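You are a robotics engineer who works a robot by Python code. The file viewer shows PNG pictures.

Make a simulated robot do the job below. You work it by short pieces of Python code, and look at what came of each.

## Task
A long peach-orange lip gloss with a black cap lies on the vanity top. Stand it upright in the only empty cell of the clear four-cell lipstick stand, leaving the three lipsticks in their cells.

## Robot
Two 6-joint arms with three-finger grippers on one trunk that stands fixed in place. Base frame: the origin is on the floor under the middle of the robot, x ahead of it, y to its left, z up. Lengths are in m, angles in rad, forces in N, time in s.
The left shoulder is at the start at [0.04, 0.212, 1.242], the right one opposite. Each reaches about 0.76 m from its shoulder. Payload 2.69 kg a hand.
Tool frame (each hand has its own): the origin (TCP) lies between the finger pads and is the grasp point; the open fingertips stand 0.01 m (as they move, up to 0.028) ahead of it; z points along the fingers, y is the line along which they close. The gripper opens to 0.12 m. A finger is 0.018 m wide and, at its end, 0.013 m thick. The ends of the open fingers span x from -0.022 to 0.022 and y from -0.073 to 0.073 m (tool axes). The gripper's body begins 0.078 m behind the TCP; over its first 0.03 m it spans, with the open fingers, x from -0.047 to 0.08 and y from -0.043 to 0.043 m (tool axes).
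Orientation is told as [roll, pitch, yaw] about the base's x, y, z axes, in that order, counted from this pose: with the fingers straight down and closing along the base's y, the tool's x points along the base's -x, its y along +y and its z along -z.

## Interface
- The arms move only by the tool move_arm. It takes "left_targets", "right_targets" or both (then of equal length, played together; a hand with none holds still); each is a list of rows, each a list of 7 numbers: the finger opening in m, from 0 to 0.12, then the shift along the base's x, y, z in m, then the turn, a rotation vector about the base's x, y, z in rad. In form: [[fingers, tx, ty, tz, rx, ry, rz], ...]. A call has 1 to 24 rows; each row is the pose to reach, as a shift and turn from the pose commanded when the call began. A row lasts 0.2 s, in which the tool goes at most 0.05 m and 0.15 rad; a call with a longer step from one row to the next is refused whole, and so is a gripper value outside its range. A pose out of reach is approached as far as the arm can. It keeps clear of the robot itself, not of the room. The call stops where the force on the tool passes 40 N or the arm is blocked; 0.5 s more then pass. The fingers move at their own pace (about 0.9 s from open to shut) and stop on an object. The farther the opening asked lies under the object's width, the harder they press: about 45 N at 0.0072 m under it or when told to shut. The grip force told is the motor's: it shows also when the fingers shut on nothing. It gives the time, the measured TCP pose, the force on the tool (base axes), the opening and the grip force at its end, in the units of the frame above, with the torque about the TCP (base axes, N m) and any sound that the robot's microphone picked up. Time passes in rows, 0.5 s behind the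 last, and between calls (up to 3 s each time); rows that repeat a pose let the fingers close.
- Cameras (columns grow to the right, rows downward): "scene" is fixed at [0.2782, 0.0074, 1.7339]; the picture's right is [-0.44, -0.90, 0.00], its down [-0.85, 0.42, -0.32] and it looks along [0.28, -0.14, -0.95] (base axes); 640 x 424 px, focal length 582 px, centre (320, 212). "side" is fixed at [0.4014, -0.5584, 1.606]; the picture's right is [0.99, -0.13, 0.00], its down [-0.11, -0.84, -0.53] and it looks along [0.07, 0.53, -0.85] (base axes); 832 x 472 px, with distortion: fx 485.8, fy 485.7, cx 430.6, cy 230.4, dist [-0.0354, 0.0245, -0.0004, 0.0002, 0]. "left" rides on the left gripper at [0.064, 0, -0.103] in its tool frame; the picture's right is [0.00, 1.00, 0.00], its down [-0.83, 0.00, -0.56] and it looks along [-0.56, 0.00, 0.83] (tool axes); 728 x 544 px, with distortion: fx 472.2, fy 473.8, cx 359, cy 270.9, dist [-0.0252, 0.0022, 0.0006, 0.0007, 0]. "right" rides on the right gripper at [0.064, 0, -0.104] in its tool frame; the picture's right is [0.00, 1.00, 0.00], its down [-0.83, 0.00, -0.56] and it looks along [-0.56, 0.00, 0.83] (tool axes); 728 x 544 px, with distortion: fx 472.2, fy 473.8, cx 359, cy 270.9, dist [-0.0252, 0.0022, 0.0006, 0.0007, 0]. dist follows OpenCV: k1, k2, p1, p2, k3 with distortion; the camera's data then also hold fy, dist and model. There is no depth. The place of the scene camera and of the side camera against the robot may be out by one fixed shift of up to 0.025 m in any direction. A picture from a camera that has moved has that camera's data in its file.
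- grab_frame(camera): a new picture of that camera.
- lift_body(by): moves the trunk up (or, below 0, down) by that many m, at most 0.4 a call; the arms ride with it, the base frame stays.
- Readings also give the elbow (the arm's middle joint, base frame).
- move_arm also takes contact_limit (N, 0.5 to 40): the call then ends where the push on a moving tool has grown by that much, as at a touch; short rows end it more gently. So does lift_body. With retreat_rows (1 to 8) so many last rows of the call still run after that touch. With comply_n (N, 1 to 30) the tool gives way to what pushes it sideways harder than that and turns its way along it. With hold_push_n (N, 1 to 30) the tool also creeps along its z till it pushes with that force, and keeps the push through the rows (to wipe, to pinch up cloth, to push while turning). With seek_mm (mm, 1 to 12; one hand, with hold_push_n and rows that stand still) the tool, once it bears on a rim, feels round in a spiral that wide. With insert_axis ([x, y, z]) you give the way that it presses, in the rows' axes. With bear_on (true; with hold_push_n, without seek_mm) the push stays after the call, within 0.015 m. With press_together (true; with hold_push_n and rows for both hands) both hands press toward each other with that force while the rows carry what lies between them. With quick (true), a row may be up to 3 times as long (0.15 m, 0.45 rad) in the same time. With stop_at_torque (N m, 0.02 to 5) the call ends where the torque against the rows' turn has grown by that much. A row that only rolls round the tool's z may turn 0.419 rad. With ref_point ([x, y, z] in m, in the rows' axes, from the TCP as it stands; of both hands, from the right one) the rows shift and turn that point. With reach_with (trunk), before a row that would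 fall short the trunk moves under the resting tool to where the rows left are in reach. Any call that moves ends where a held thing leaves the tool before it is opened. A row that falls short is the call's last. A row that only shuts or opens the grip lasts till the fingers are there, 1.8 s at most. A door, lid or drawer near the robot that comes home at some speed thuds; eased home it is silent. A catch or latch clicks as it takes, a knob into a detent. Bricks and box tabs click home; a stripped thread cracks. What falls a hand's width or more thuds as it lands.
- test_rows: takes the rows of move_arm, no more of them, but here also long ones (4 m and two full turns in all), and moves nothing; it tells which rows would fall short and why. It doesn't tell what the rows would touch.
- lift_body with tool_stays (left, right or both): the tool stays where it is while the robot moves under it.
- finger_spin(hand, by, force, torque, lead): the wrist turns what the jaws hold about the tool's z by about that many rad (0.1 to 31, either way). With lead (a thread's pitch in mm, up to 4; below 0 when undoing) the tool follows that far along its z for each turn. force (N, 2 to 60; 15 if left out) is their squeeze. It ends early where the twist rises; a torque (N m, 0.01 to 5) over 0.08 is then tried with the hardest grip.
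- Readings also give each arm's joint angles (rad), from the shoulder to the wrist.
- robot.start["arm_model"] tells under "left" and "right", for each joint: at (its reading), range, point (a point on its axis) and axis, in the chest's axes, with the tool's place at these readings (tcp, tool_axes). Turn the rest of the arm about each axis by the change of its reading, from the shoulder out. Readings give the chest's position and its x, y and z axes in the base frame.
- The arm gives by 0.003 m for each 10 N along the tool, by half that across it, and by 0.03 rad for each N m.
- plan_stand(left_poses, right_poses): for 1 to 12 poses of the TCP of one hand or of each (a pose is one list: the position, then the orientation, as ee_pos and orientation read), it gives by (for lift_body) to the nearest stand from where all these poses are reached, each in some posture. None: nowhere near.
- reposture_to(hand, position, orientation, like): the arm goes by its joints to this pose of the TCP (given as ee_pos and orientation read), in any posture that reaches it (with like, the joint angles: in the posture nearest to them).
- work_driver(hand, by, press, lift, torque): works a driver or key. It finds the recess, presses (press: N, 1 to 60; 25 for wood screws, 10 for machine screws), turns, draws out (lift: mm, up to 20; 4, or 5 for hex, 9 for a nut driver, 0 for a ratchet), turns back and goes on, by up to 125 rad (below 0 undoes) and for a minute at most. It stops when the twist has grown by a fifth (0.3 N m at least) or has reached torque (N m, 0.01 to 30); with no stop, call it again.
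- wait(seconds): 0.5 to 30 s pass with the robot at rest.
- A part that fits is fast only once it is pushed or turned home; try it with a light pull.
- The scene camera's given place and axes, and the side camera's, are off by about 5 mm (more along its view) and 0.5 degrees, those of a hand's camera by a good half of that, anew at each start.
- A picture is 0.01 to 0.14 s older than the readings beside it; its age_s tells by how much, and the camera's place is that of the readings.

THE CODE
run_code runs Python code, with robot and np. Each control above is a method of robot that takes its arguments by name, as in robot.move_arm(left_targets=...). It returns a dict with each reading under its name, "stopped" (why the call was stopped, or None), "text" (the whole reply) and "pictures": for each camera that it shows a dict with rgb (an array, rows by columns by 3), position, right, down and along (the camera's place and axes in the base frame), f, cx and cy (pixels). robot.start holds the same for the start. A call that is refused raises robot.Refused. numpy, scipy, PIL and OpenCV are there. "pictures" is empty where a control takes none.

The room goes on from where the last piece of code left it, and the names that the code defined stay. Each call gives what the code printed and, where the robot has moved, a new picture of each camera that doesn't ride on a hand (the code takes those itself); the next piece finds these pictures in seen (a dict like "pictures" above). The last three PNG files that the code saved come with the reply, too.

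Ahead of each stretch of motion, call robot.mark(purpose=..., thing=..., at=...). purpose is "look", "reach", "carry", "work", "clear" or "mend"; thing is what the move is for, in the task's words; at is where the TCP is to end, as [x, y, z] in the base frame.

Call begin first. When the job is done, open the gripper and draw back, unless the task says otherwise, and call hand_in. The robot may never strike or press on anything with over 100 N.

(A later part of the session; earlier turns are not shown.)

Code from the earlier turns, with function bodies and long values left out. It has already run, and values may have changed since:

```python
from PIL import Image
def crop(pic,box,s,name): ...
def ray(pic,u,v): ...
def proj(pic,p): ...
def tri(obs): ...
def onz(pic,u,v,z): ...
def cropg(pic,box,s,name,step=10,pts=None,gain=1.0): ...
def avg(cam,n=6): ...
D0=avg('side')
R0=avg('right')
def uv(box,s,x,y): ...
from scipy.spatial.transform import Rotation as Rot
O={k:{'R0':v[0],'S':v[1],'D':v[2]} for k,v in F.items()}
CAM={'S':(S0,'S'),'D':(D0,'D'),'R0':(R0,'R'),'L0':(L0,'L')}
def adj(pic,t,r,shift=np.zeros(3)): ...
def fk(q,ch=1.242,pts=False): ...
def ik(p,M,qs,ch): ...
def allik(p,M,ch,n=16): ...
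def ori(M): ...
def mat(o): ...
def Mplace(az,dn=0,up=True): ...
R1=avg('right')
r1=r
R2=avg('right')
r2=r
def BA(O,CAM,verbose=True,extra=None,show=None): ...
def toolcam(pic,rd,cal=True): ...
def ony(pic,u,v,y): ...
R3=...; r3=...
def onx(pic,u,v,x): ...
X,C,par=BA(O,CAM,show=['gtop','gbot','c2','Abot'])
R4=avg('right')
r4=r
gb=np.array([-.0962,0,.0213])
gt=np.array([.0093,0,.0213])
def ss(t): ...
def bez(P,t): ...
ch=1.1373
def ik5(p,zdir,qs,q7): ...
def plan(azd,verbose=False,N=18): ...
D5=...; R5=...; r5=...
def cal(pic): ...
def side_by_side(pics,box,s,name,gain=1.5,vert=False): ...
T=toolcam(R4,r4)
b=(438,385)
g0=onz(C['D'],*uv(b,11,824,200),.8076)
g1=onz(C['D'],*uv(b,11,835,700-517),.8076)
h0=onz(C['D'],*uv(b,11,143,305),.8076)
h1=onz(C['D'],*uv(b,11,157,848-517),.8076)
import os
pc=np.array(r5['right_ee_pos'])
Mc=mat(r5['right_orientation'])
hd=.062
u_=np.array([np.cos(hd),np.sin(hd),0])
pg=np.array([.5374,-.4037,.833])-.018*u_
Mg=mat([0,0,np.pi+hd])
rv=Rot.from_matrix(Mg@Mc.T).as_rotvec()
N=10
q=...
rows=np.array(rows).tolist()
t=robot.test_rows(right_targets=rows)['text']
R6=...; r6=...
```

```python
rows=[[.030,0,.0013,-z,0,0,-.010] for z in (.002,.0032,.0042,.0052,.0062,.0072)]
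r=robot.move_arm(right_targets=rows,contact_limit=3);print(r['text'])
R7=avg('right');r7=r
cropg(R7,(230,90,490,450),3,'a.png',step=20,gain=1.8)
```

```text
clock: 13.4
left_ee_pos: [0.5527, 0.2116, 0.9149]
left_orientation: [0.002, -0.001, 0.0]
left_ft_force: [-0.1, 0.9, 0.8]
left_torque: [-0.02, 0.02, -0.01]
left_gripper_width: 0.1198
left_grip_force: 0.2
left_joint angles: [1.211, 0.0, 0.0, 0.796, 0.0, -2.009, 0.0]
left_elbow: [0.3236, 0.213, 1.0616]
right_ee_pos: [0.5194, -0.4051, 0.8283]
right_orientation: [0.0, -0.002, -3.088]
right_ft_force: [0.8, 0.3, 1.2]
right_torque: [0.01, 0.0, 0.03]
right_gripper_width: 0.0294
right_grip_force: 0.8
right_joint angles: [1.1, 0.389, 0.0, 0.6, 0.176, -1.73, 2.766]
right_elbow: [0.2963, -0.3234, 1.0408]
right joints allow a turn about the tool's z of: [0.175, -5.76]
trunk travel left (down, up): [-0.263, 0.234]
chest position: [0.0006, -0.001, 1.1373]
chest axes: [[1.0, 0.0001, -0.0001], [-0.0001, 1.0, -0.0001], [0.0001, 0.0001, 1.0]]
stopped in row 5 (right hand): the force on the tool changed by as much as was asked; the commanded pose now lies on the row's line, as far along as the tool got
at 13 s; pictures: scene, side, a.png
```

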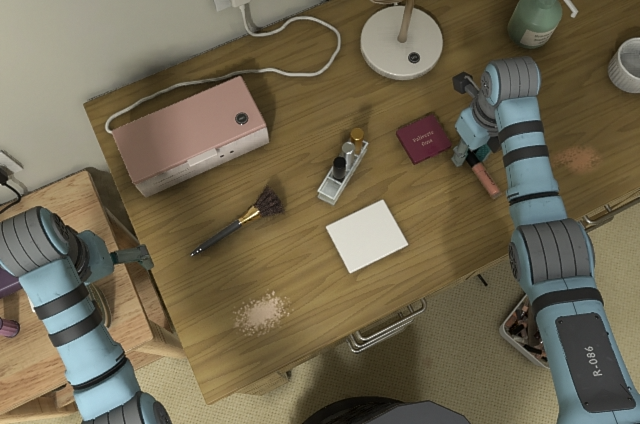

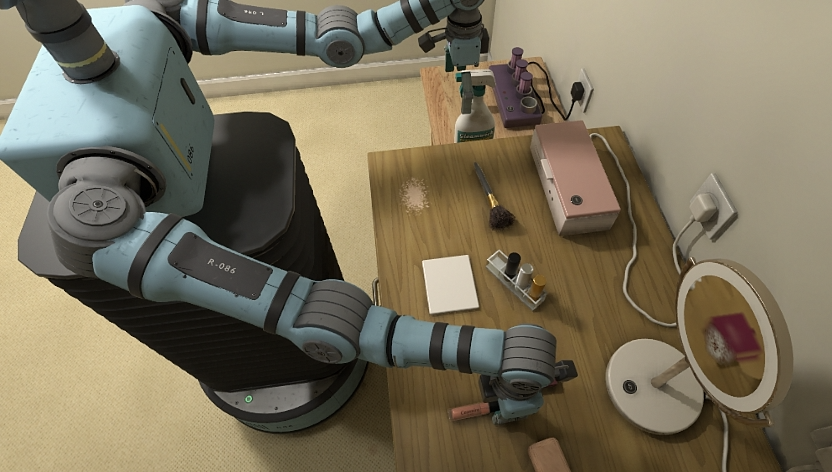

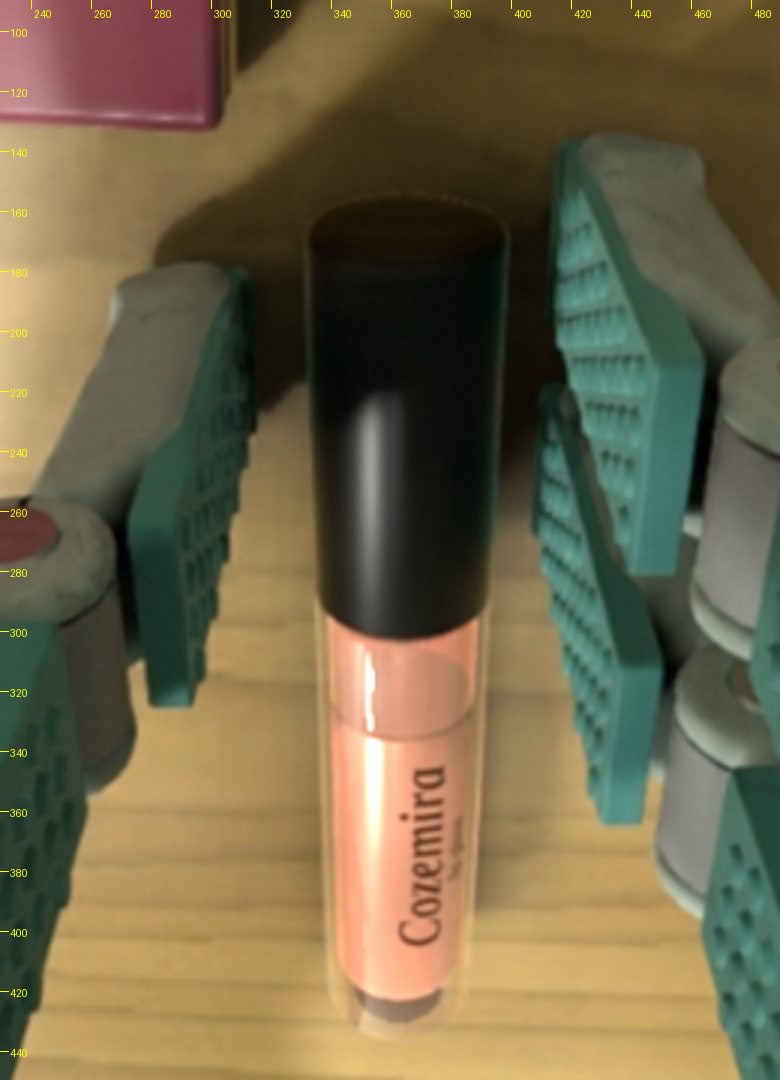

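```python
r=robot.move_arm(right_targets=[[.026,0,-.0005,.0005,0,0,0],[0,0,-.0005,.0005,0,0,0]]);print({k:r[k] for k in r if k.startswith('right') or k=='stopped'})
R8=avg('right',3);r8=r
if r['stopped'] is None and .014<r['right_gripper_width']<.021:
    robot.mark(purpose='carry',thing='peach-orange lip gloss',at=[.543,-.161,.893])
    r=robot.move_arm(right_targets=[[0,0,0,z,0,0,0] for z in (.004,.011,.018)]);print({k:r[k] for k in r if k.startswith('right') or k=='stopped'})
    R9=avg('right',3);r9=r
    side_by_side([R8,R9],(280,120,450,470),3,'a.png',gain=1.8);os.remove('/tmp/t.png')
```

```text
{'stopped': None, 'right_ee_pos': [0.5206, -0.4054, 0.8297], 'right_orientation': [0.0, -0.002, -3.088], 'right_ft_force': [-0.9, 0.5, -0.1], 'right_torque': [0.02, 0.01, 0.02], 'right_gripper_width': 0.0191, 'right_grip_force': 45.1, 'right_joint angles': [1.101, 0.391, 0.0, 0.6, 0.175, -1.731, 2.766], 'right_elbow': [0.2961, -0.3236, 1.0386], "right joints allow a turn about the tool's z of": [0.175, -5.76]}
{'stopped': None, 'right_ee_pos': [0.5196, -0.4049, 0.8466], 'right_orientation': [0.0, 0.0, -3.088], 'right_ft_force': [0.2, 0.3, -0.9], 'right_torque': [-0.01, -0.01, 0.0], 'right_gripper_width': 0.0191, 'right_grip_force': 44.2, 'right_joint angles': [1.108, 0.396, 0.0, 0.66, 0.178, -1.796, 2.772], 'right_elbow': [0.2942, -0.3273, 1.041], "right joints allow a turn about the tool's z of": [0.175, -5.76]}
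at 15 s; pictures: scene, side, a.png
```

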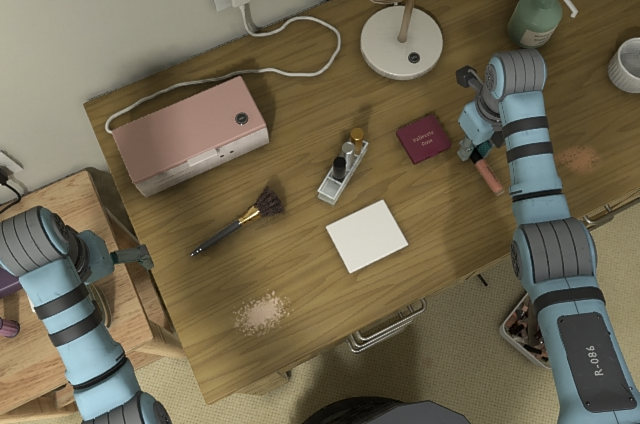

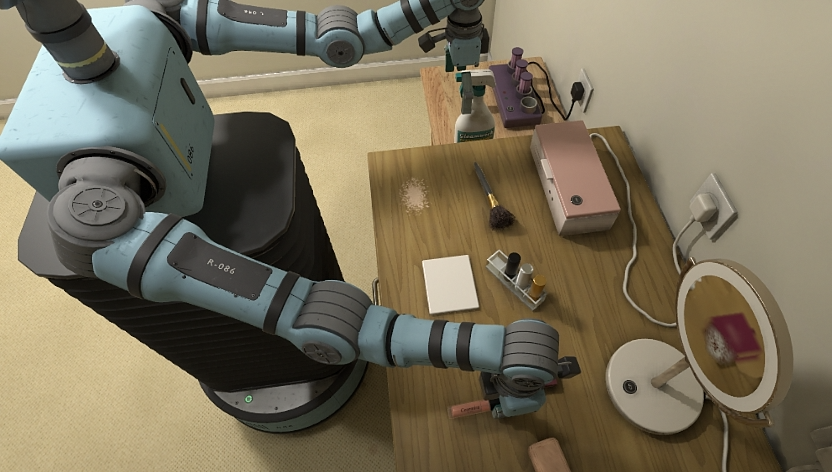

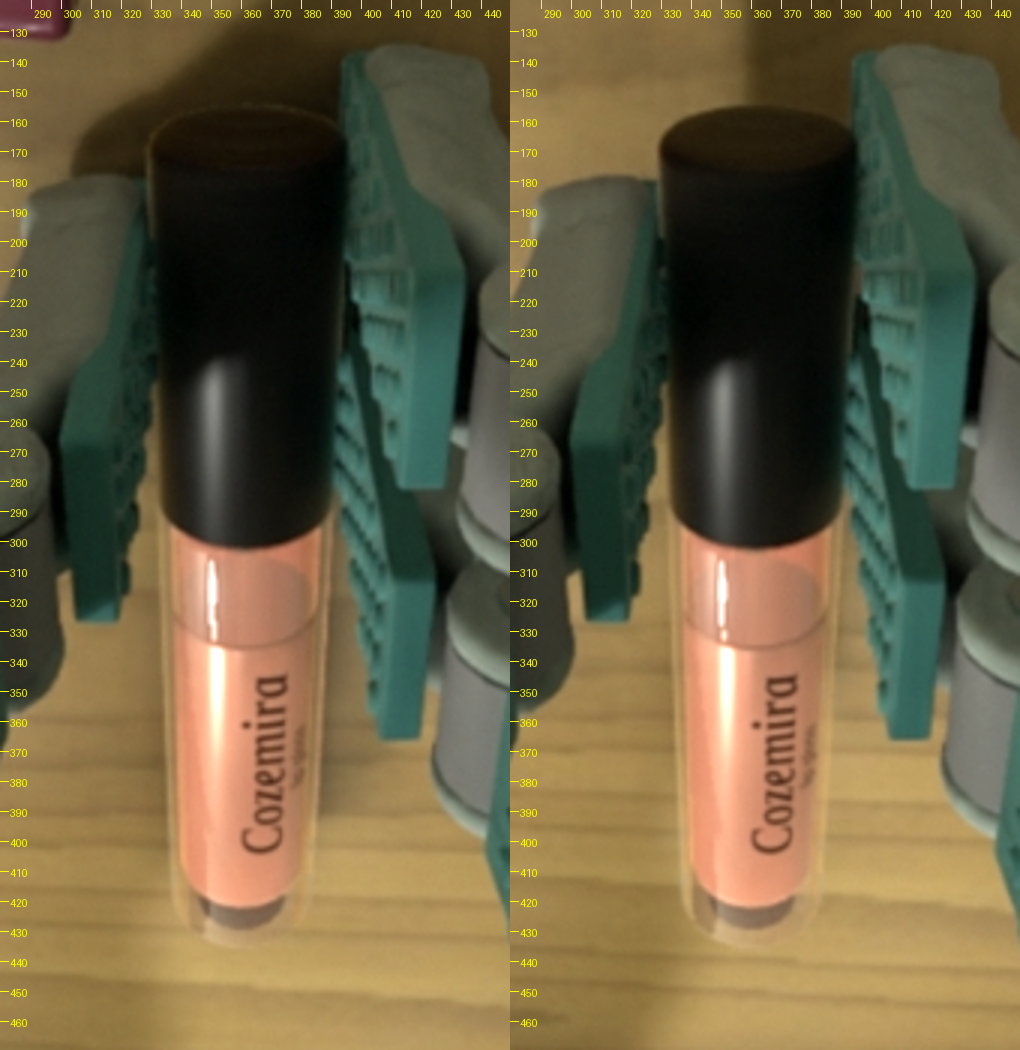

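```python
def extra(Xx): return [(Xx['gtop'][2]-.8097)/.0005,(Xx['gbot'][2]-.8097)/.0005,(Xx['Abot'][2]-.8002)/.001,(Xx['A'][2]-Xx['B'][2])/.0003,(Xx['A'][2]-Xx['C'][2])/.0005]
X,C,par=BA(O,CAM,extra=extra,show=['A','B','C','black','gtop','gbot','Abot'])
ax=(X['C']-X['A'])[:2];Lst=np.linalg.norm(ax);ax/=Lst
cell=(X['A']+X['B'])[:2]/2+ax*Lst/8;print('cell',cell,'black rel',X['black'][:2]-cell)
Ts=[toolcam(p,rd) for p,rd in ((R0,robot.start),(R1,r1),(R2,r2),(R3,r3),(R4,r4),(R5,r5),(R6,r6),(R7,r7),(R8,r8),(R9,r9))]
T=dict(Ts[-1])
for k in ('position','right','down','along'): T[k]=np.mean([t[k] for t in Ts],0)
print(T['position'],np.std([t['position'] for t in Ts],0))
gt=onz(T,362,166,.0192);gb=onz(T,360,417.5,.0192);print(gt,gb)
def clearance(p,M,op=.0185):
    g=np.array([[x,y,z] for x in np.linspace(-.022,-.004,10) for y in np.linspace(op/2,op/2+.013,10) for z in (.02,.024,.028)])@M.T+p
    dr=np.linalg.norm(g[:,:2]-X['black'][:2],axis=1)-.0102;dz=g[:,2]-X['black'][2]
    return np.min(np.where((dr>0)&(dz>0),np.hypot(dr,dz),np.maximum(dr,dz)))
for azd in (4,6):
  for tilt in (0,2,3,4):
    for off in (.002,.003):
        M=Mplace(np.radians(azd),-np.radians(tilt));p=np.r_[cell+off*np.array([-.98,.2]),.8045]-M@gb
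        print(azd,tilt,off,round(clearance(p,M),4),round(clearance(p,M,.024),4),ik(p,M,[.06,-.1,0,1.8,.3,-.3,2.75],ch)[0].round(2),(p-.22*M[:,2]).round(3))
```

```text
[[ 0.0001  0.0006 -0.0001 -0.0008 -0.001   0.0022]
 [-0.0001  0.0001 -0.0016 -0.0047 -0.0025  0.004 ]
 [-0.0002  0.0006 -0.0031  0.0008  0.0005  0.0012]
 [-0.0003  0.     -0.0008  0.0001  0.0011 -0.0008]] [-0.0156 -0.001   0.0024]
[[ 0.     -0.0001  0.0001  0.0002 -0.0002  0.0005]
 [-0.      0.     -0.      0.      0.0002 -0.0002]
 [ 0.0001 -0.0002 -0.0001  0.0005  0.0002  0.0004]
 [ 0.0002  0.0007 -0.0001 -0.001   0.0005 -0.0005]
 [-0.0003 -0.0002  0.      0.0003 -0.0004 -0.0001]]
A [ 0.5424 -0.1552  0.832 ] [0.001 0.001 0.001] {'R0': [-0.1, -0.0], 'S': [0.0, -0.0], 'D': [-0.0, -0.3]}
B [ 0.5663 -0.1389  0.8319] [0.0011 0.0011 0.001 ] {'R0': [-0.2, 0.2], 'S': [0.2, 0.0], 'D': [-0.4, -0.6]}
C [ 0.6072 -0.2515  0.8321] [0.0011 0.0009 0.001 ] {'R0': [-0.0, -0.3], 'S': [-0.2, -0.1], 'D': [0.2, 0.1]}
black [ 0.5788 -0.1828  0.8791] [0.0012 0.001  0.0011] {'R0': [0.2, -0.0], 'S': [0.1, -0.0], 'D': [0.1, 0.2]}
Abot [ 0.5412 -0.1545  0.8001] [0.0011 0.001  0.0008] {'R0': [0.0, 0.3], 'S': [-0.2, 0.4], 'D': [-0.1, 0.6]}
gbot [ 0.43   -0.4058  0.8095] [0.0006 0.0005 0.0004] {'R0': [0.4, -0.1], 'S': [-0.1, -0.6], 'D': [0.1, -0.3], 'R1': [-0.2, 0.3], 'R2': [0.4, 0.0]}
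gtop [ 0.5353 -0.4057  0.8098] [0.0006 0.0006 0.0004] {'R0': [0.0, 0.3], 'S': [-0.1, 0.1], 'D': [-0.3, 0.1], 'R1': [0.1, 0.4], 'R2': [0.3, 0.1], 'R3': [-0.2, -0.3]}
cell [ 0.56241159 -0.15912349] black rel [ 0.01638811 -0.02372337]
[ 0.06520441 -0.00121352 -0.10610832] [0.00075748 0.00081781 0.00063369]
[ 0.01652406 -0.00010138  0.0192    ] [-0.08930394 -0.00015405  0.0192    ]
4 0 0.002 -0.0018 -0.0024 [ 0.06 -0.14  0.    1.82  0.2  -0.32  2.81] [ 0.322 -0.176  0.894]
4 0 0.003 -0.0008 -0.0014 [ 0.05 -0.14  0.    1.82  0.2  -0.32  2.81] [ 0.321 -0.175  0.894]
4 2 0.002 0.0004 -0.0 [ 0.04 -0.14  0.    1.8   0.27 -0.25  2.74] [ 0.319 -0.176  0.885]
4 2 0.003 0.0014 0.0009 [ 0.04 -0.14  0.    1.8   0.27 -0.26  2.74] [ 0.318 -0.176  0.885]
4 3 0.002 0.0015 0.0012 [ 0.04 -0.14  0.    1.79  0.33 -0.22  2.69] [ 0.318 -0.176  0.881]
4 3 0.003 0.0025 0.0021 [ 0.03 -0.14  0.    1.79  0.33 -0.22  2.69] [ 0.317 -0.176  0.881]
4 4 0.002 0.0027 0.0023 [ 0.03 -0.14  0.    1.78  0.4  -0.19  2.62] [ 0.316 -0.176  0.877]
4 4 0.003 0.0037 0.0033 [ 0.03 -0.14  0.    1.78  0.4  -0.19  2.62] [ 0.315 -0.176  0.877]
6 0 0.002 -0.0024 -0.0032 [ 0.06 -0.11  0.    1.82  0.3  -0.33  2.74] [ 0.323 -0.184  0.894]
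6 0 0.003 -0.0014 -0.0022 [ 0.06 -0.11  0.    1.82  0.3  -0.33  2.74] [ 0.322 -0.184  0.894]
6 2 0.002 -0.0003 -0.0009 [ 0.05 -0.11  0.    1.8   0.39 -0.27  2.66] [ 0.32  -0.184  0.885]
6 2 0.003 0.0007 0.0001 [ 0.04 -0.11  0.    1.8   0.39 -0.27  2.66] [ 0.319 -0.184  0.885]
6 3 0.002 0.0008 0.0003 [ 0.04 -0.11  0.    1.79  0.46 -0.24  2.6 ] [ 0.318 -0.184  0.881]
6 3 0.003 0.0018 0.0013 [ 0.04 -0.11  0.    1.79  0.46 -0.24  2.59] [ 0.317 -0.184  0.881]
6 4 0.002 0.002 0.0015 [ 0.03 -0.1   0.    1.78  0.54 -0.21  2.52] [ 0.317 -0.184  0.877]
6 4 0.003 0.003 0.0024 [ 0.03 -0.1   0.    1.78  0.54 -0.21  2.52] [ 0.316 -0.184  0.877]
at 15 s; pictures: none, as the robot has not moved
```

```python
pc=np.array([.5198,-.4051,.8470]);Mc=mat([0,0,-3.088])
qa,_=ik(pc,Mc,r9['right_joint angles'],ch)
def plan(azd,tilt,verbose=False,N=20):
    Mf=Mplace(np.radians(azd),-np.radians(tilt));pf=np.r_[cell+[-.006,.001],.857]-Mf@gb
    qb,e=ik(pf,Mf,[.09,-.1,0,2.0,.3,-.55,2.8],ch)
    rows=[];q=qa
    for i in range(1,N+1):
        t=i/N;k=ss(t)
        qi=qa+(qb-qa)*k;p,M=fk(qi,ch)
        s=.5*t+.5*ss(t)
        p=bez([pc,pc+[0,0,.06],[.53,-.30,.955],pf+[-.025,0,.012],pf],s)
        q=ik5(p,M[:,2],q,qi[6]);M=fk(q,ch)[1]
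        if i==N: M=Mf
        Rr=Rot.from_matrix(M@Mc.T)
        rows.append([0,*(p-pc),*Rr.as_rotvec()])
        if verbose: print(i,p.round(3),'bot',(p+M@gb).round(3),q.round(2))
    return np.array(rows).tolist(),pf,Mf
rows,pf,Mf=plan(5.5,3,True)
pe=np.r_[cell+[-.003,.001],.801]-Mf@gb
ex=[[0,*map(float,p-pc),*rows[-1][4:]] for p in (pe+[0,0,.035],pe,pe-.012*Mf[:,2]+[0,0,.01],pe-.025*Mf[:,2]+[0,-.003,.04])]
t=robot.test_rows(right_targets=rows+ex)['text'];print(t)
if t.startswith('every row'):
    robot.mark(purpose='carry',thing='peach-orange lip gloss',at=(pe+[0,0,.003]).tolist())
    r=robot.move_arm(right_targets=rows);print({k:r[k] for k in r if k.startswith('right') or k=='stopped'})
    R10=avg('right');r10=r;S10=avg('scene');D10=avg('side')
    cropg(R10,(0,0,728,544),2,'a.png',step=50,gain=1.2)
    cropg(R10,(280,280,500,500),5,'b.png',step=20,gain=1.3,pts=proj(cal(R10),[X['A'],X['B'],X['black']]))
    cropg(D10,(450,215,570,325),9,'c.png',step=10,gain=1.3)
```

```text
1 [ 0.52  -0.405  0.854] bot [ 0.431 -0.41   0.834] [ 1.09  0.4   0.    0.72  0.19 -1.83  2.77]
2 [ 0.52  -0.403  0.862] bot [ 0.432 -0.41   0.839] [ 1.05  0.41  0.    0.84  0.21 -1.87  2.77]
3 [ 0.52  -0.398  0.871] bot [ 0.434 -0.41   0.844] [ 0.99  0.41  0.    0.99  0.24 -1.91  2.77]
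4 [ 0.521 -0.392  0.881] bot [ 0.437 -0.407  0.849] [ 0.93  0.42  0.    1.15  0.27 -1.94  2.78]
5 [ 0.521 -0.382  0.892] bot [ 0.441 -0.403  0.853] [ 0.87  0.42  0.    1.31  0.31 -1.95  2.78]
6 [ 0.521 -0.368  0.902] bot [ 0.447 -0.395  0.857] [ 0.81  0.43  0.    1.47  0.35 -1.94  2.78]
7 [ 0.522 -0.352  0.912] bot [ 0.454 -0.385  0.86 ] [ 0.74  0.43  0.    1.62  0.4  -1.91  2.78]
8 [ 0.522 -0.333  0.921] bot [ 0.463 -0.371  0.863] [ 0.67  0.44  0.    1.76  0.43 -1.86  2.79]
9 [ 0.522 -0.312  0.929] bot [ 0.472 -0.353  0.865] [ 0.6   0.43  0.    1.88  0.45 -1.78  2.79]
10 [ 0.521 -0.289  0.936] bot [ 0.482 -0.333  0.866] [ 0.53  0.41  0.    1.99  0.45 -1.68  2.79]
11 [ 0.521 -0.266  0.942] bot [ 0.492 -0.309  0.866] [ 0.45  0.37  0.    2.08  0.42 -1.57  2.79]
12 [ 0.521 -0.244  0.946] bot [ 0.501 -0.284  0.866] [ 0.37  0.31  0.    2.14  0.37 -1.43  2.8 ]
13 [ 0.521 -0.223  0.949] bot [ 0.51  -0.258  0.865] [ 0.29  0.23  0.    2.17  0.3  -1.28  2.8 ]
14 [ 0.521 -0.205  0.95 ] bot [ 0.518 -0.233  0.863] [ 0.22  0.14  0.    2.18  0.25 -1.12  2.8 ]
15 [ 0.522 -0.189  0.95 ] bot [ 0.526 -0.21   0.861] [ 0.16  0.06  0.    2.16  0.21 -0.96  2.81]
16 [ 0.523 -0.178  0.95 ] bot [ 0.534 -0.19   0.86 ] [ 0.11 -0.02  0.    2.13  0.19 -0.8   2.81]
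17 [ 0.525 -0.169  0.949] bot [ 0.541 -0.176  0.859] [ 0.09 -0.08  0.    2.08  0.19 -0.66  2.81]
18 [ 0.527 -0.164  0.948] bot [ 0.548 -0.165  0.859] [ 0.07 -0.12  0.    2.04  0.2  -0.55  2.81]
19 [ 0.53  -0.161  0.946] bot [ 0.553 -0.16   0.858] [ 0.07 -0.13  0.    2.    0.21 -0.48  2.81]
20 [ 0.533 -0.161  0.945] bot [ 0.556 -0.158  0.857] [ 0.07 -0.14  0.    1.98  0.22 -0.45  2.81]
every row is in reach
{'stopped': None, 'right_ee_pos': [0.5332, -0.1596, 0.9464], 'right_orientation': [-3.101, 1.518, 0.137], 'right_ft_force': [0.0, 0.0, -0.3], 'right_torque': [0.0, 0.02, 0.02], 'right_gripper_width': 0.0191, 'right_grip_force': 45.1, 'right_joint angles': [0.073, -0.136, 0.0, 1.976, 0.215, -0.449, 2.819], 'right_elbow': [0.089, -0.1715, 0.8471], "right joints allow a turn about the tool's z of": [0.175, -5.76]}
at 20 s; pictures: scene, side, a.png, b.png, c.png
```

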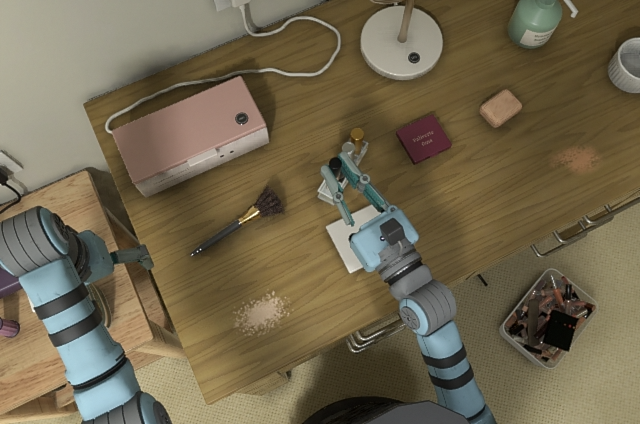

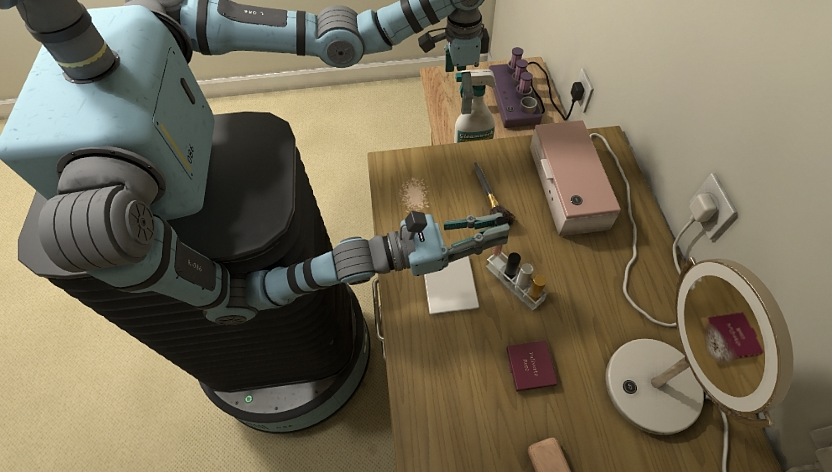

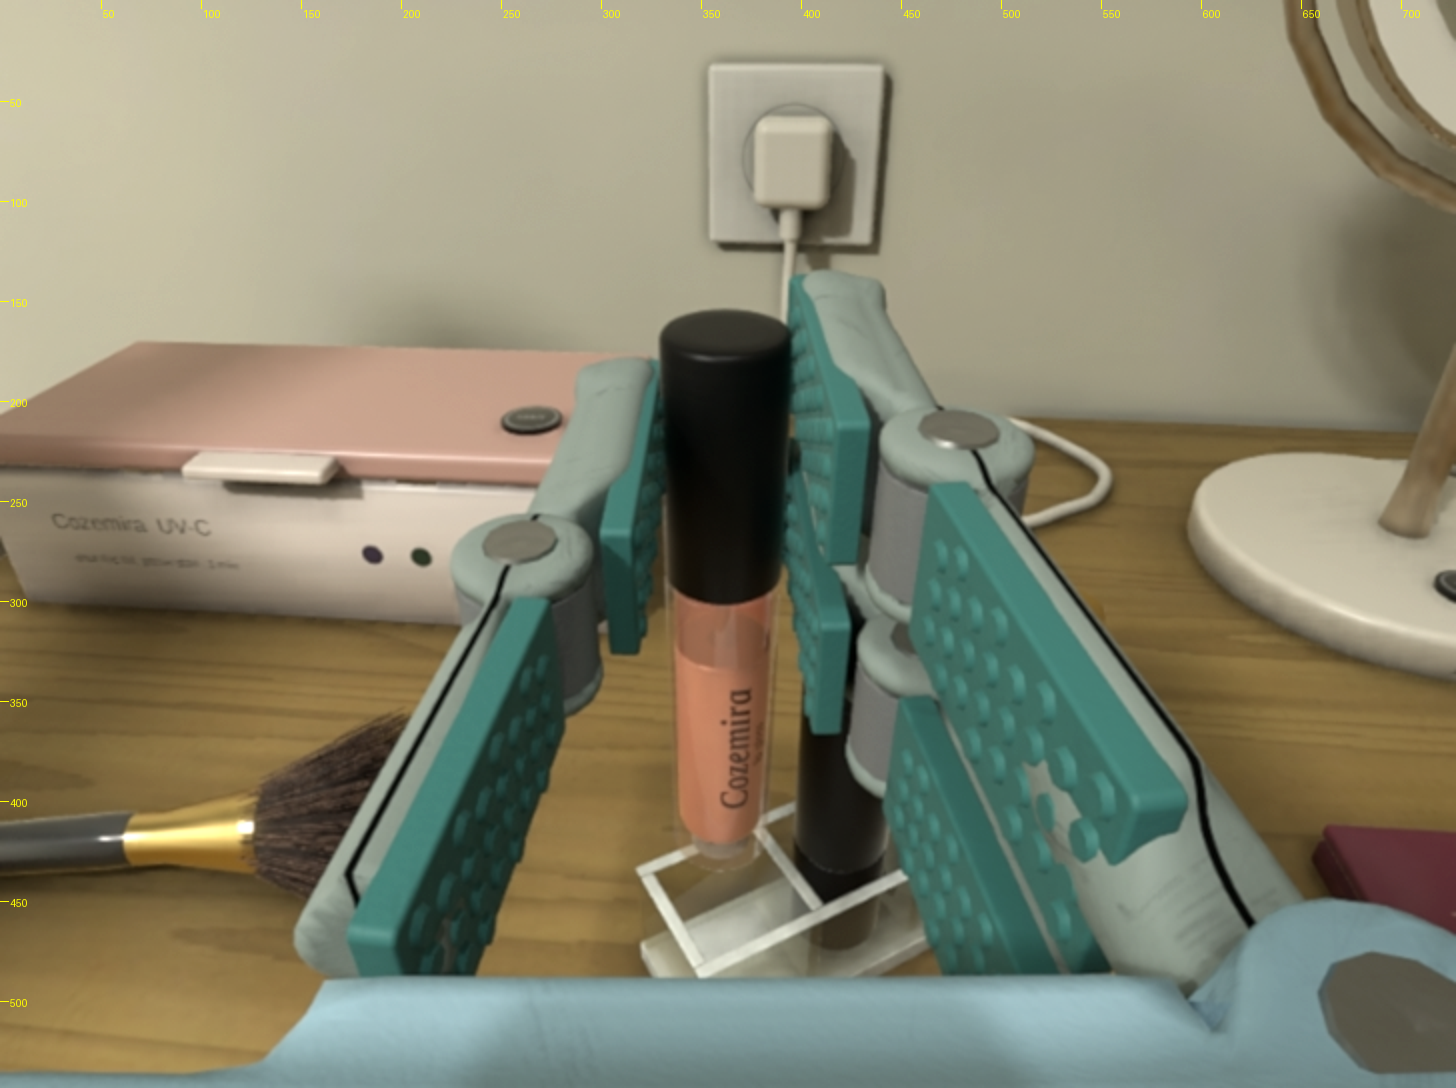

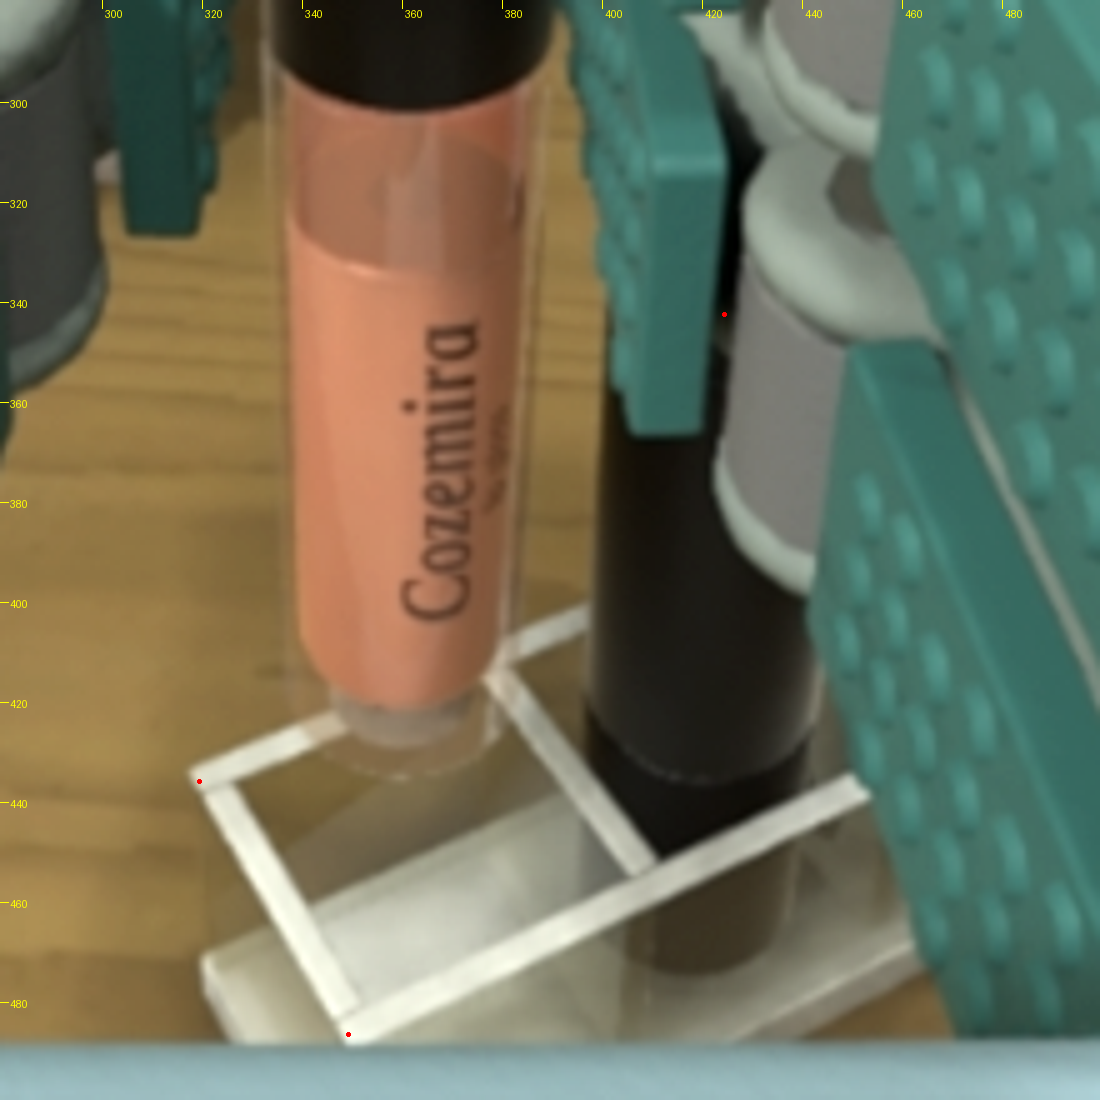

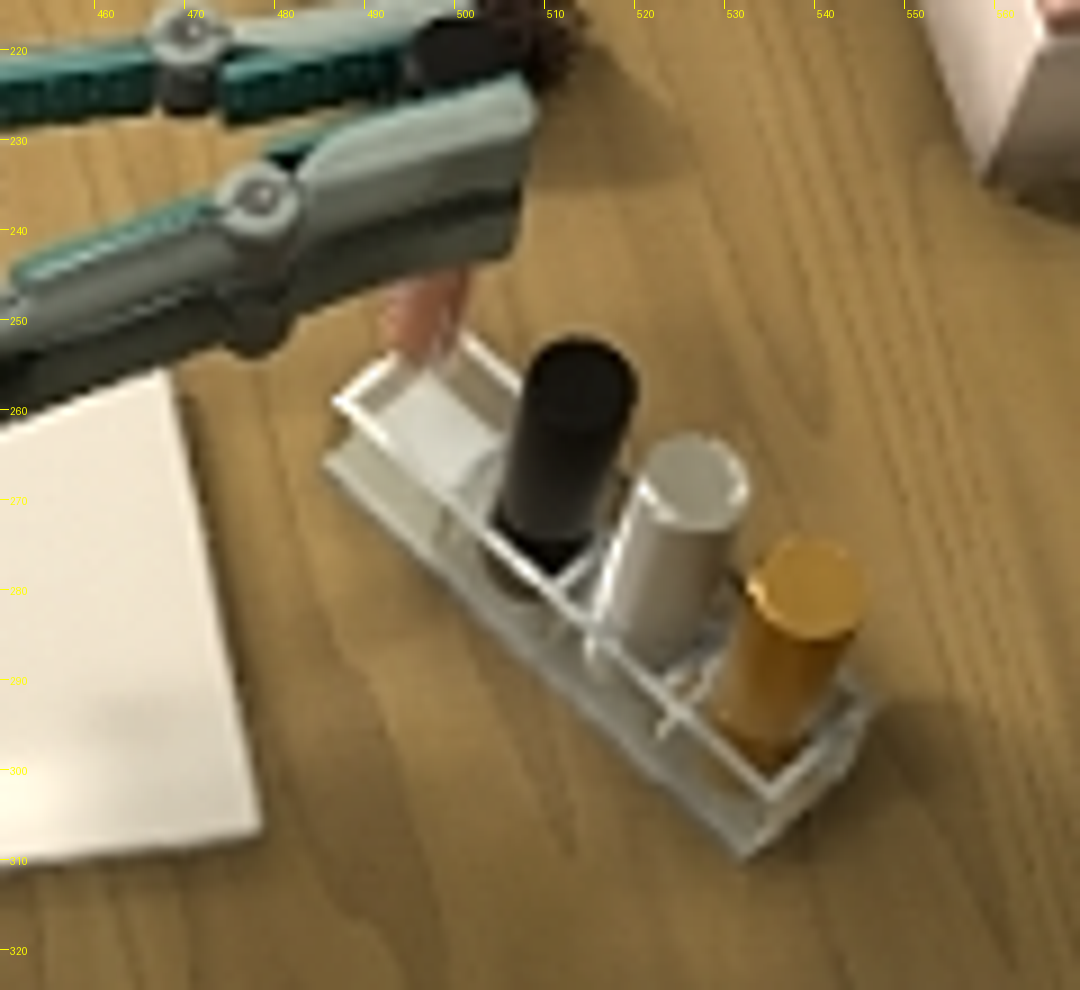

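```python
def worldcam(pic,rd):
    M=mat(rd['right_orientation']);p=np.array(rd['right_ee_pos']);q=dict(pic)
    q['position']=p+M@T['position']
    for k in ('right','down','along'): q[k]=M@T[k]
    return q
b=(280,280)
W=worldcam(R10,r10);print(W['position']-cal(R10)['position'],W['along']-cal(R10)['along'])
M=mat(r10['right_orientation']);p=np.array(r10['right_ee_pos'])
print('rot err',Rot.from_matrix(M@Mf.T).as_rotvec(),'pos err',p-pf)
inner=[(362,1014),(228,784),(484,677),(634,874)]
for cam_ in (W,cal(R10)):
    Q=np.array([onz(cam_,*uv(b,5,*c),.832) for c in inner]);print(Q.round(4),Q.mean(0),np.linalg.norm(Q-np.roll(Q,1,0),axis=1))
print('bottom',p+M@gb,'top',p+M@gt)
print('body dia',np.linalg.norm(onz(T,*uv(b,5,279,600),.0192)-onz(T,*uv(b,5,524,600),.0192)))
print('floor',onz(cal(R10),*uv(b,5,200,962),.804),onz(cal(R10),*uv(b,5,203,985),.800),onz(cal(R10),*uv(b,5,188,770),.832))
print('lipstick',onz(cal(R10),*uv(b,5,587,690),.838),onz(cal(R10),*uv(b,5,822,690),.838))
```

```text
[0.00027458 0.00088384 0.0013495 ] [0.00075853 0.00132608 0.00129175]
rot err [ 0.00216942 -0.00018546  0.00047032] pos err [0.00051135 0.00096251 0.0012233 ]
[[ 0.5459 -0.1547  0.832 ]
 [ 0.568  -0.14    0.832 ]
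 [ 0.5829 -0.1624  0.832 ]
 [ 0.5618 -0.1769  0.832 ]] [ 0.56463008 -0.15851185  0.832     ] [0.02735146 0.02655065 0.02686904 0.0255629 ]
[[ 0.5443 -0.1561  0.832 ]
 [ 0.5662 -0.1416  0.832 ]
 [ 0.5809 -0.1638  0.832 ]
 [ 0.5601 -0.1781  0.832 ]] [ 0.56285614 -0.15989813  0.832     ] [0.02712297 0.02626837 0.02663583 0.02529495]
bottom [ 0.5569381  -0.15695854  0.85823321] top [ 0.55141076 -0.15777368  0.96391364]
body dia 0.019134406806715475
floor [ 0.56785716 -0.13759003  0.804     ] [ 0.56820288 -0.13766414  0.8       ] [ 0.56734497 -0.13773275  0.832     ]
lipstick [ 0.57483957 -0.17339505  0.838     ] [ 0.57689885 -0.19467754  0.838     ]
at 20 s; pictures: none, as the robot has not moved
```

```python
rows=[[0,.003,-.001,-.008,0,0,0],[0,.0045,-.0015,-.016,0,0,0],[0,.0045,-.0015,-.027,0,0,0],[0,.0045,-.0015,-.038,0,0,0]]
r=robot.move_arm(right_targets=rows,contact_limit=3);print({k:r[k] for k in r if k.startswith('right') or k=='stopped'})
R11=avg('right');r11=r;S11=avg('scene');D11=avg('side')
cropg(R11,(280,220,520,490),4,'a.png',step=20,gain=1.3,pts=proj(cal(R11),[X['A'],X['B'],X['black']]))
cropg(S11,(305,118,385,213),11,'b.png',gain=1.3)
cropg(D11,(460,225,560,320),10,'c.png',step=10,gain=1.3)
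M=mat(r['right_orientation']);p=np.array(r['right_ee_pos']);print(p+M@gb,clearance(p-[0,0,.015],M),clearance(p-[0,0,.015],M,.024))
```

```text
{'stopped': None, 'right_ee_pos': [0.5381, -0.1617, 0.9059], 'right_orientation': [-3.102, 1.521, 0.139], 'right_ft_force': [-0.6, -0.4, -0.3], 'right_torque': [0.0, -0.01, 0.01], 'right_gripper_width': 0.0191, 'right_grip_force': 44.6, 'right_joint angles': [0.052, -0.112, 0.0, 1.834, 0.337, -0.29, 2.712], 'right_elbow': [0.0841, -0.1798, 0.8449], "right joints allow a turn about the tool's z of": [0.175, -5.76]}
[ 0.56156866 -0.15902864  0.81766201] -0.00042846861765572994 -0.0008598897907345915
at 22 s; pictures: scene, side, a.png, b.png, c.png
```

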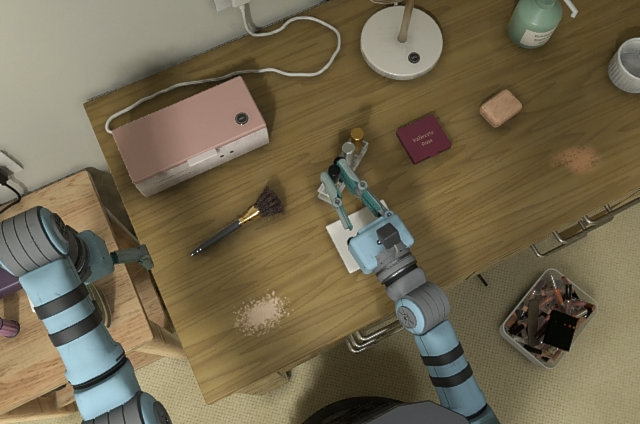

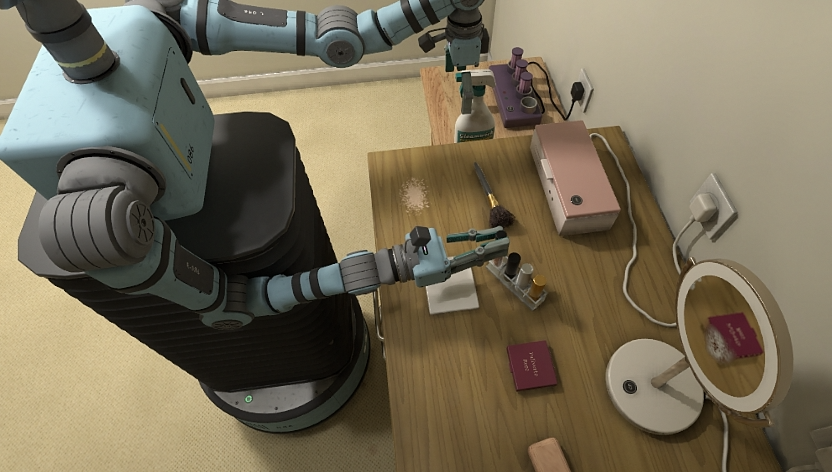

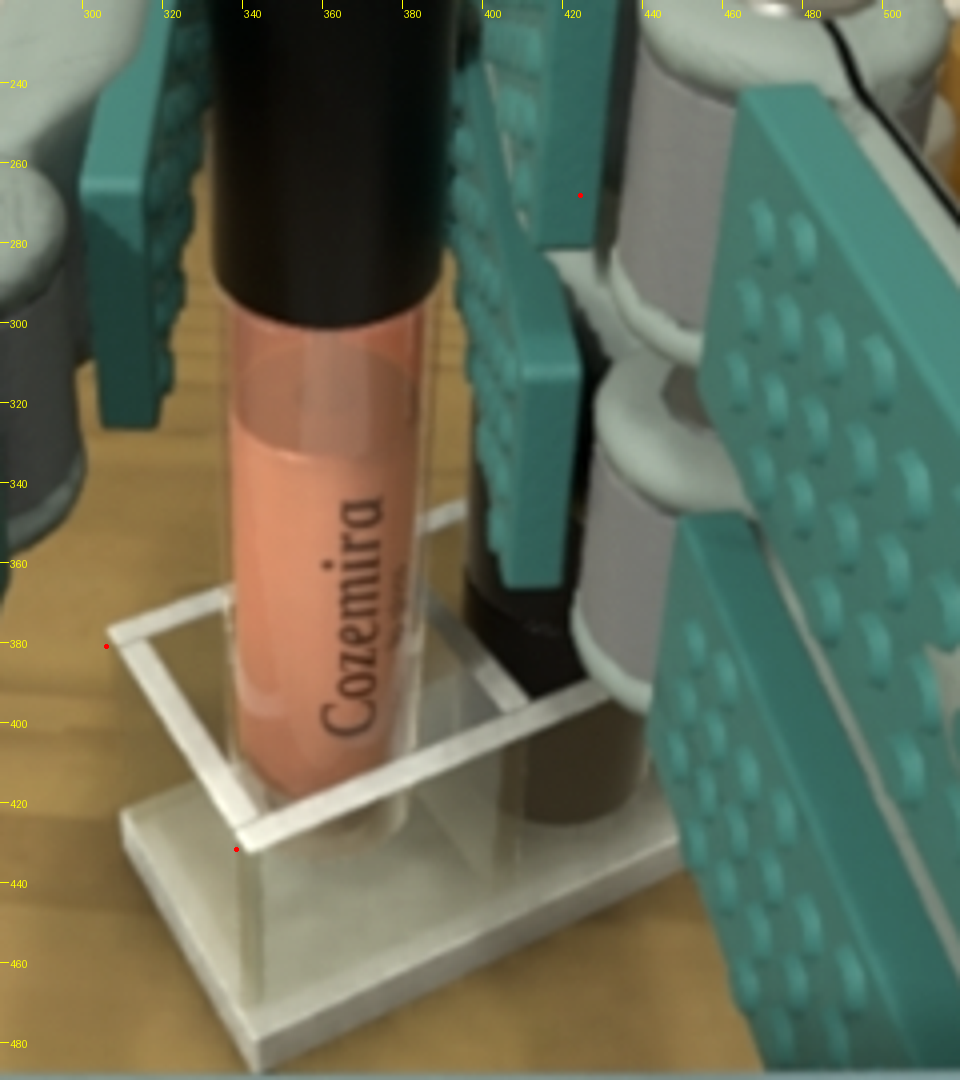

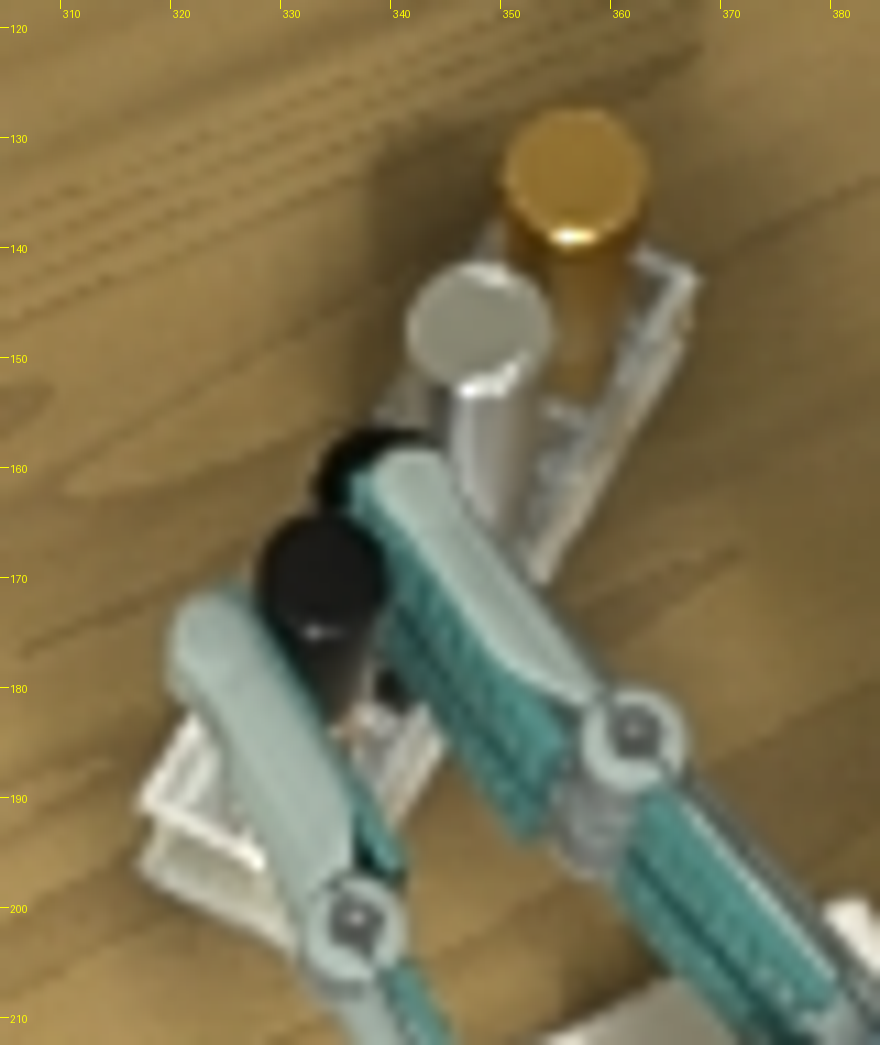

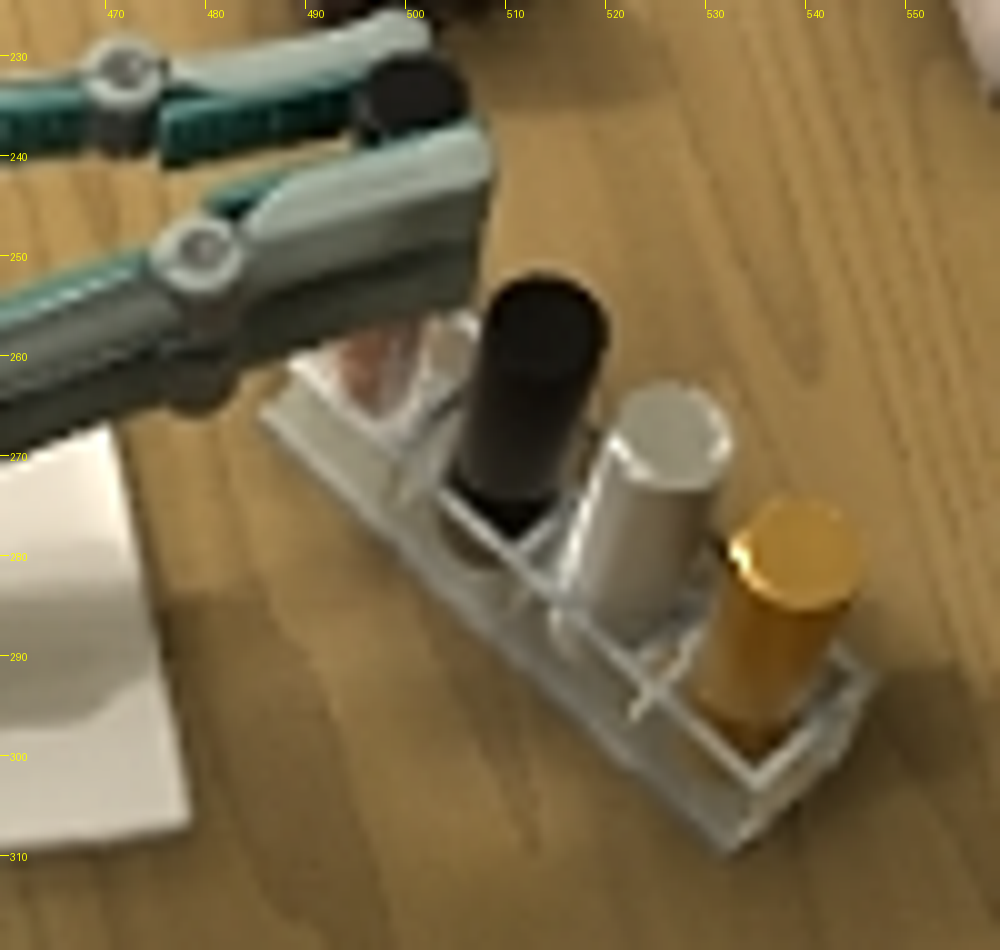

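```python
b=(280,220)
W=worldcam(R11,r11);M=mat(r11['right_orientation']);p=np.array(r11['right_ee_pos'])
for zr in (.831,.832,.833):
    Q=np.array([onz(W,*uv(b,4,*c),zr) for c in [(257,822),(134,643),(513,709)]])
    cc=(Q[1]+Q[2])/2
    a0=p+M@gb;a1=p+M@gt;ar=a0+(a1-a0)*(zr-a0[2])/(a1[2]-a0[2])
    print(zr,np.linalg.norm(Q[1:]-Q[0],axis=1),cc.round(4),'axis at rim - centre',(ar-cc).round(4))
print('lipstick sides',onz(W,*uv(b,4,465,560),.838),'base',onz(W,*uv(b,4,565,824),.8045))
top=tri([(C['S'],*uv((305,118),11,324,574)),(C['D'],*uv((460,225),10,415,99))]);print('top by fixed cams',top,'by tool',p+M@gt)
```

```text
0.831 [0.02607529 0.02792864] [ 0.5643 -0.1585  0.831 ] axis at rim - centre [-0.0034 -0.0006  0.    ]
0.832 [0.02588177 0.02772138] [ 0.5633 -0.1586  0.832 ] axis at rim - centre [-0.0024 -0.0005  0.    ]
0.833 [0.02568826 0.02751411] [ 0.5623 -0.1587  0.833 ] axis at rim - centre [-0.0015 -0.0004  0.    ]
lipstick sides [ 0.57459414 -0.17214961  0.838     ] base [ 0.57151003 -0.18442063  0.8045    ]
top by fixed cams (array([ 0.55529832, -0.16044773,  0.92247613]), [0.0001, 0.0001]) by tool [ 0.55635703 -0.15981089  0.92335872]
at 22 s; pictures: none, as the robot has not moved
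```

```python
rows=[[0,-.0002,.001,-z,0,0,0] for z in (.003,.006,.009,.011,.0122,.0132,.0142,.0152,.016)]
r=robot.move_arm(right_targets=rows,contact_limit=2.5);print({k:r[k] for k in r if k.startswith('right') or k=='stopped'})
R12=avg('right');r12=r;S12=avg('scene');D12=avg('side')
cropg(R12,(280,220,520,490),4,'a.png',step=20,gain=1.3)
cropg(S12,(305,118,385,213),11,'b.png',gain=1.3)
cropg(D12,(460,225,560,320),10,'c.png',step=10,gain=1.3)
M=mat(r['right_orientation']);p=np.array(r['right_ee_pos']);print(p+M@gb,clearance(p,M),clearance(p,M,.024))
```

```text
{'stopped': "stopped in row 8 (right hand): the force on the tool changed by as much as was asked; the commanded pose now lies on the row's line, as far along as the tool got", 'right_ee_pos': [0.5367, -0.1611, 0.8943], 'right_orientation': [-3.113, 1.518, 0.126], 'right_ft_force': [0.6, 0.2, 0.6], 'right_torque': [0.0, -0.03, -0.03], 'right_gripper_width': 0.0191, 'right_grip_force': 44.6, 'right_joint angles': [0.042, -0.113, 0.0, 1.796, 0.405, -0.246, 2.641], 'right_elbow': [0.0781, -0.1777, 0.8491], "right joints allow a turn about the tool's z of": [0.349, -5.585]}
[ 0.56044284 -0.15849054  0.80613354] 0.0010288184461198346 0.0004904340861126896
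at 24 s; pictures: scene, side, a.png, b.png, c.png
```

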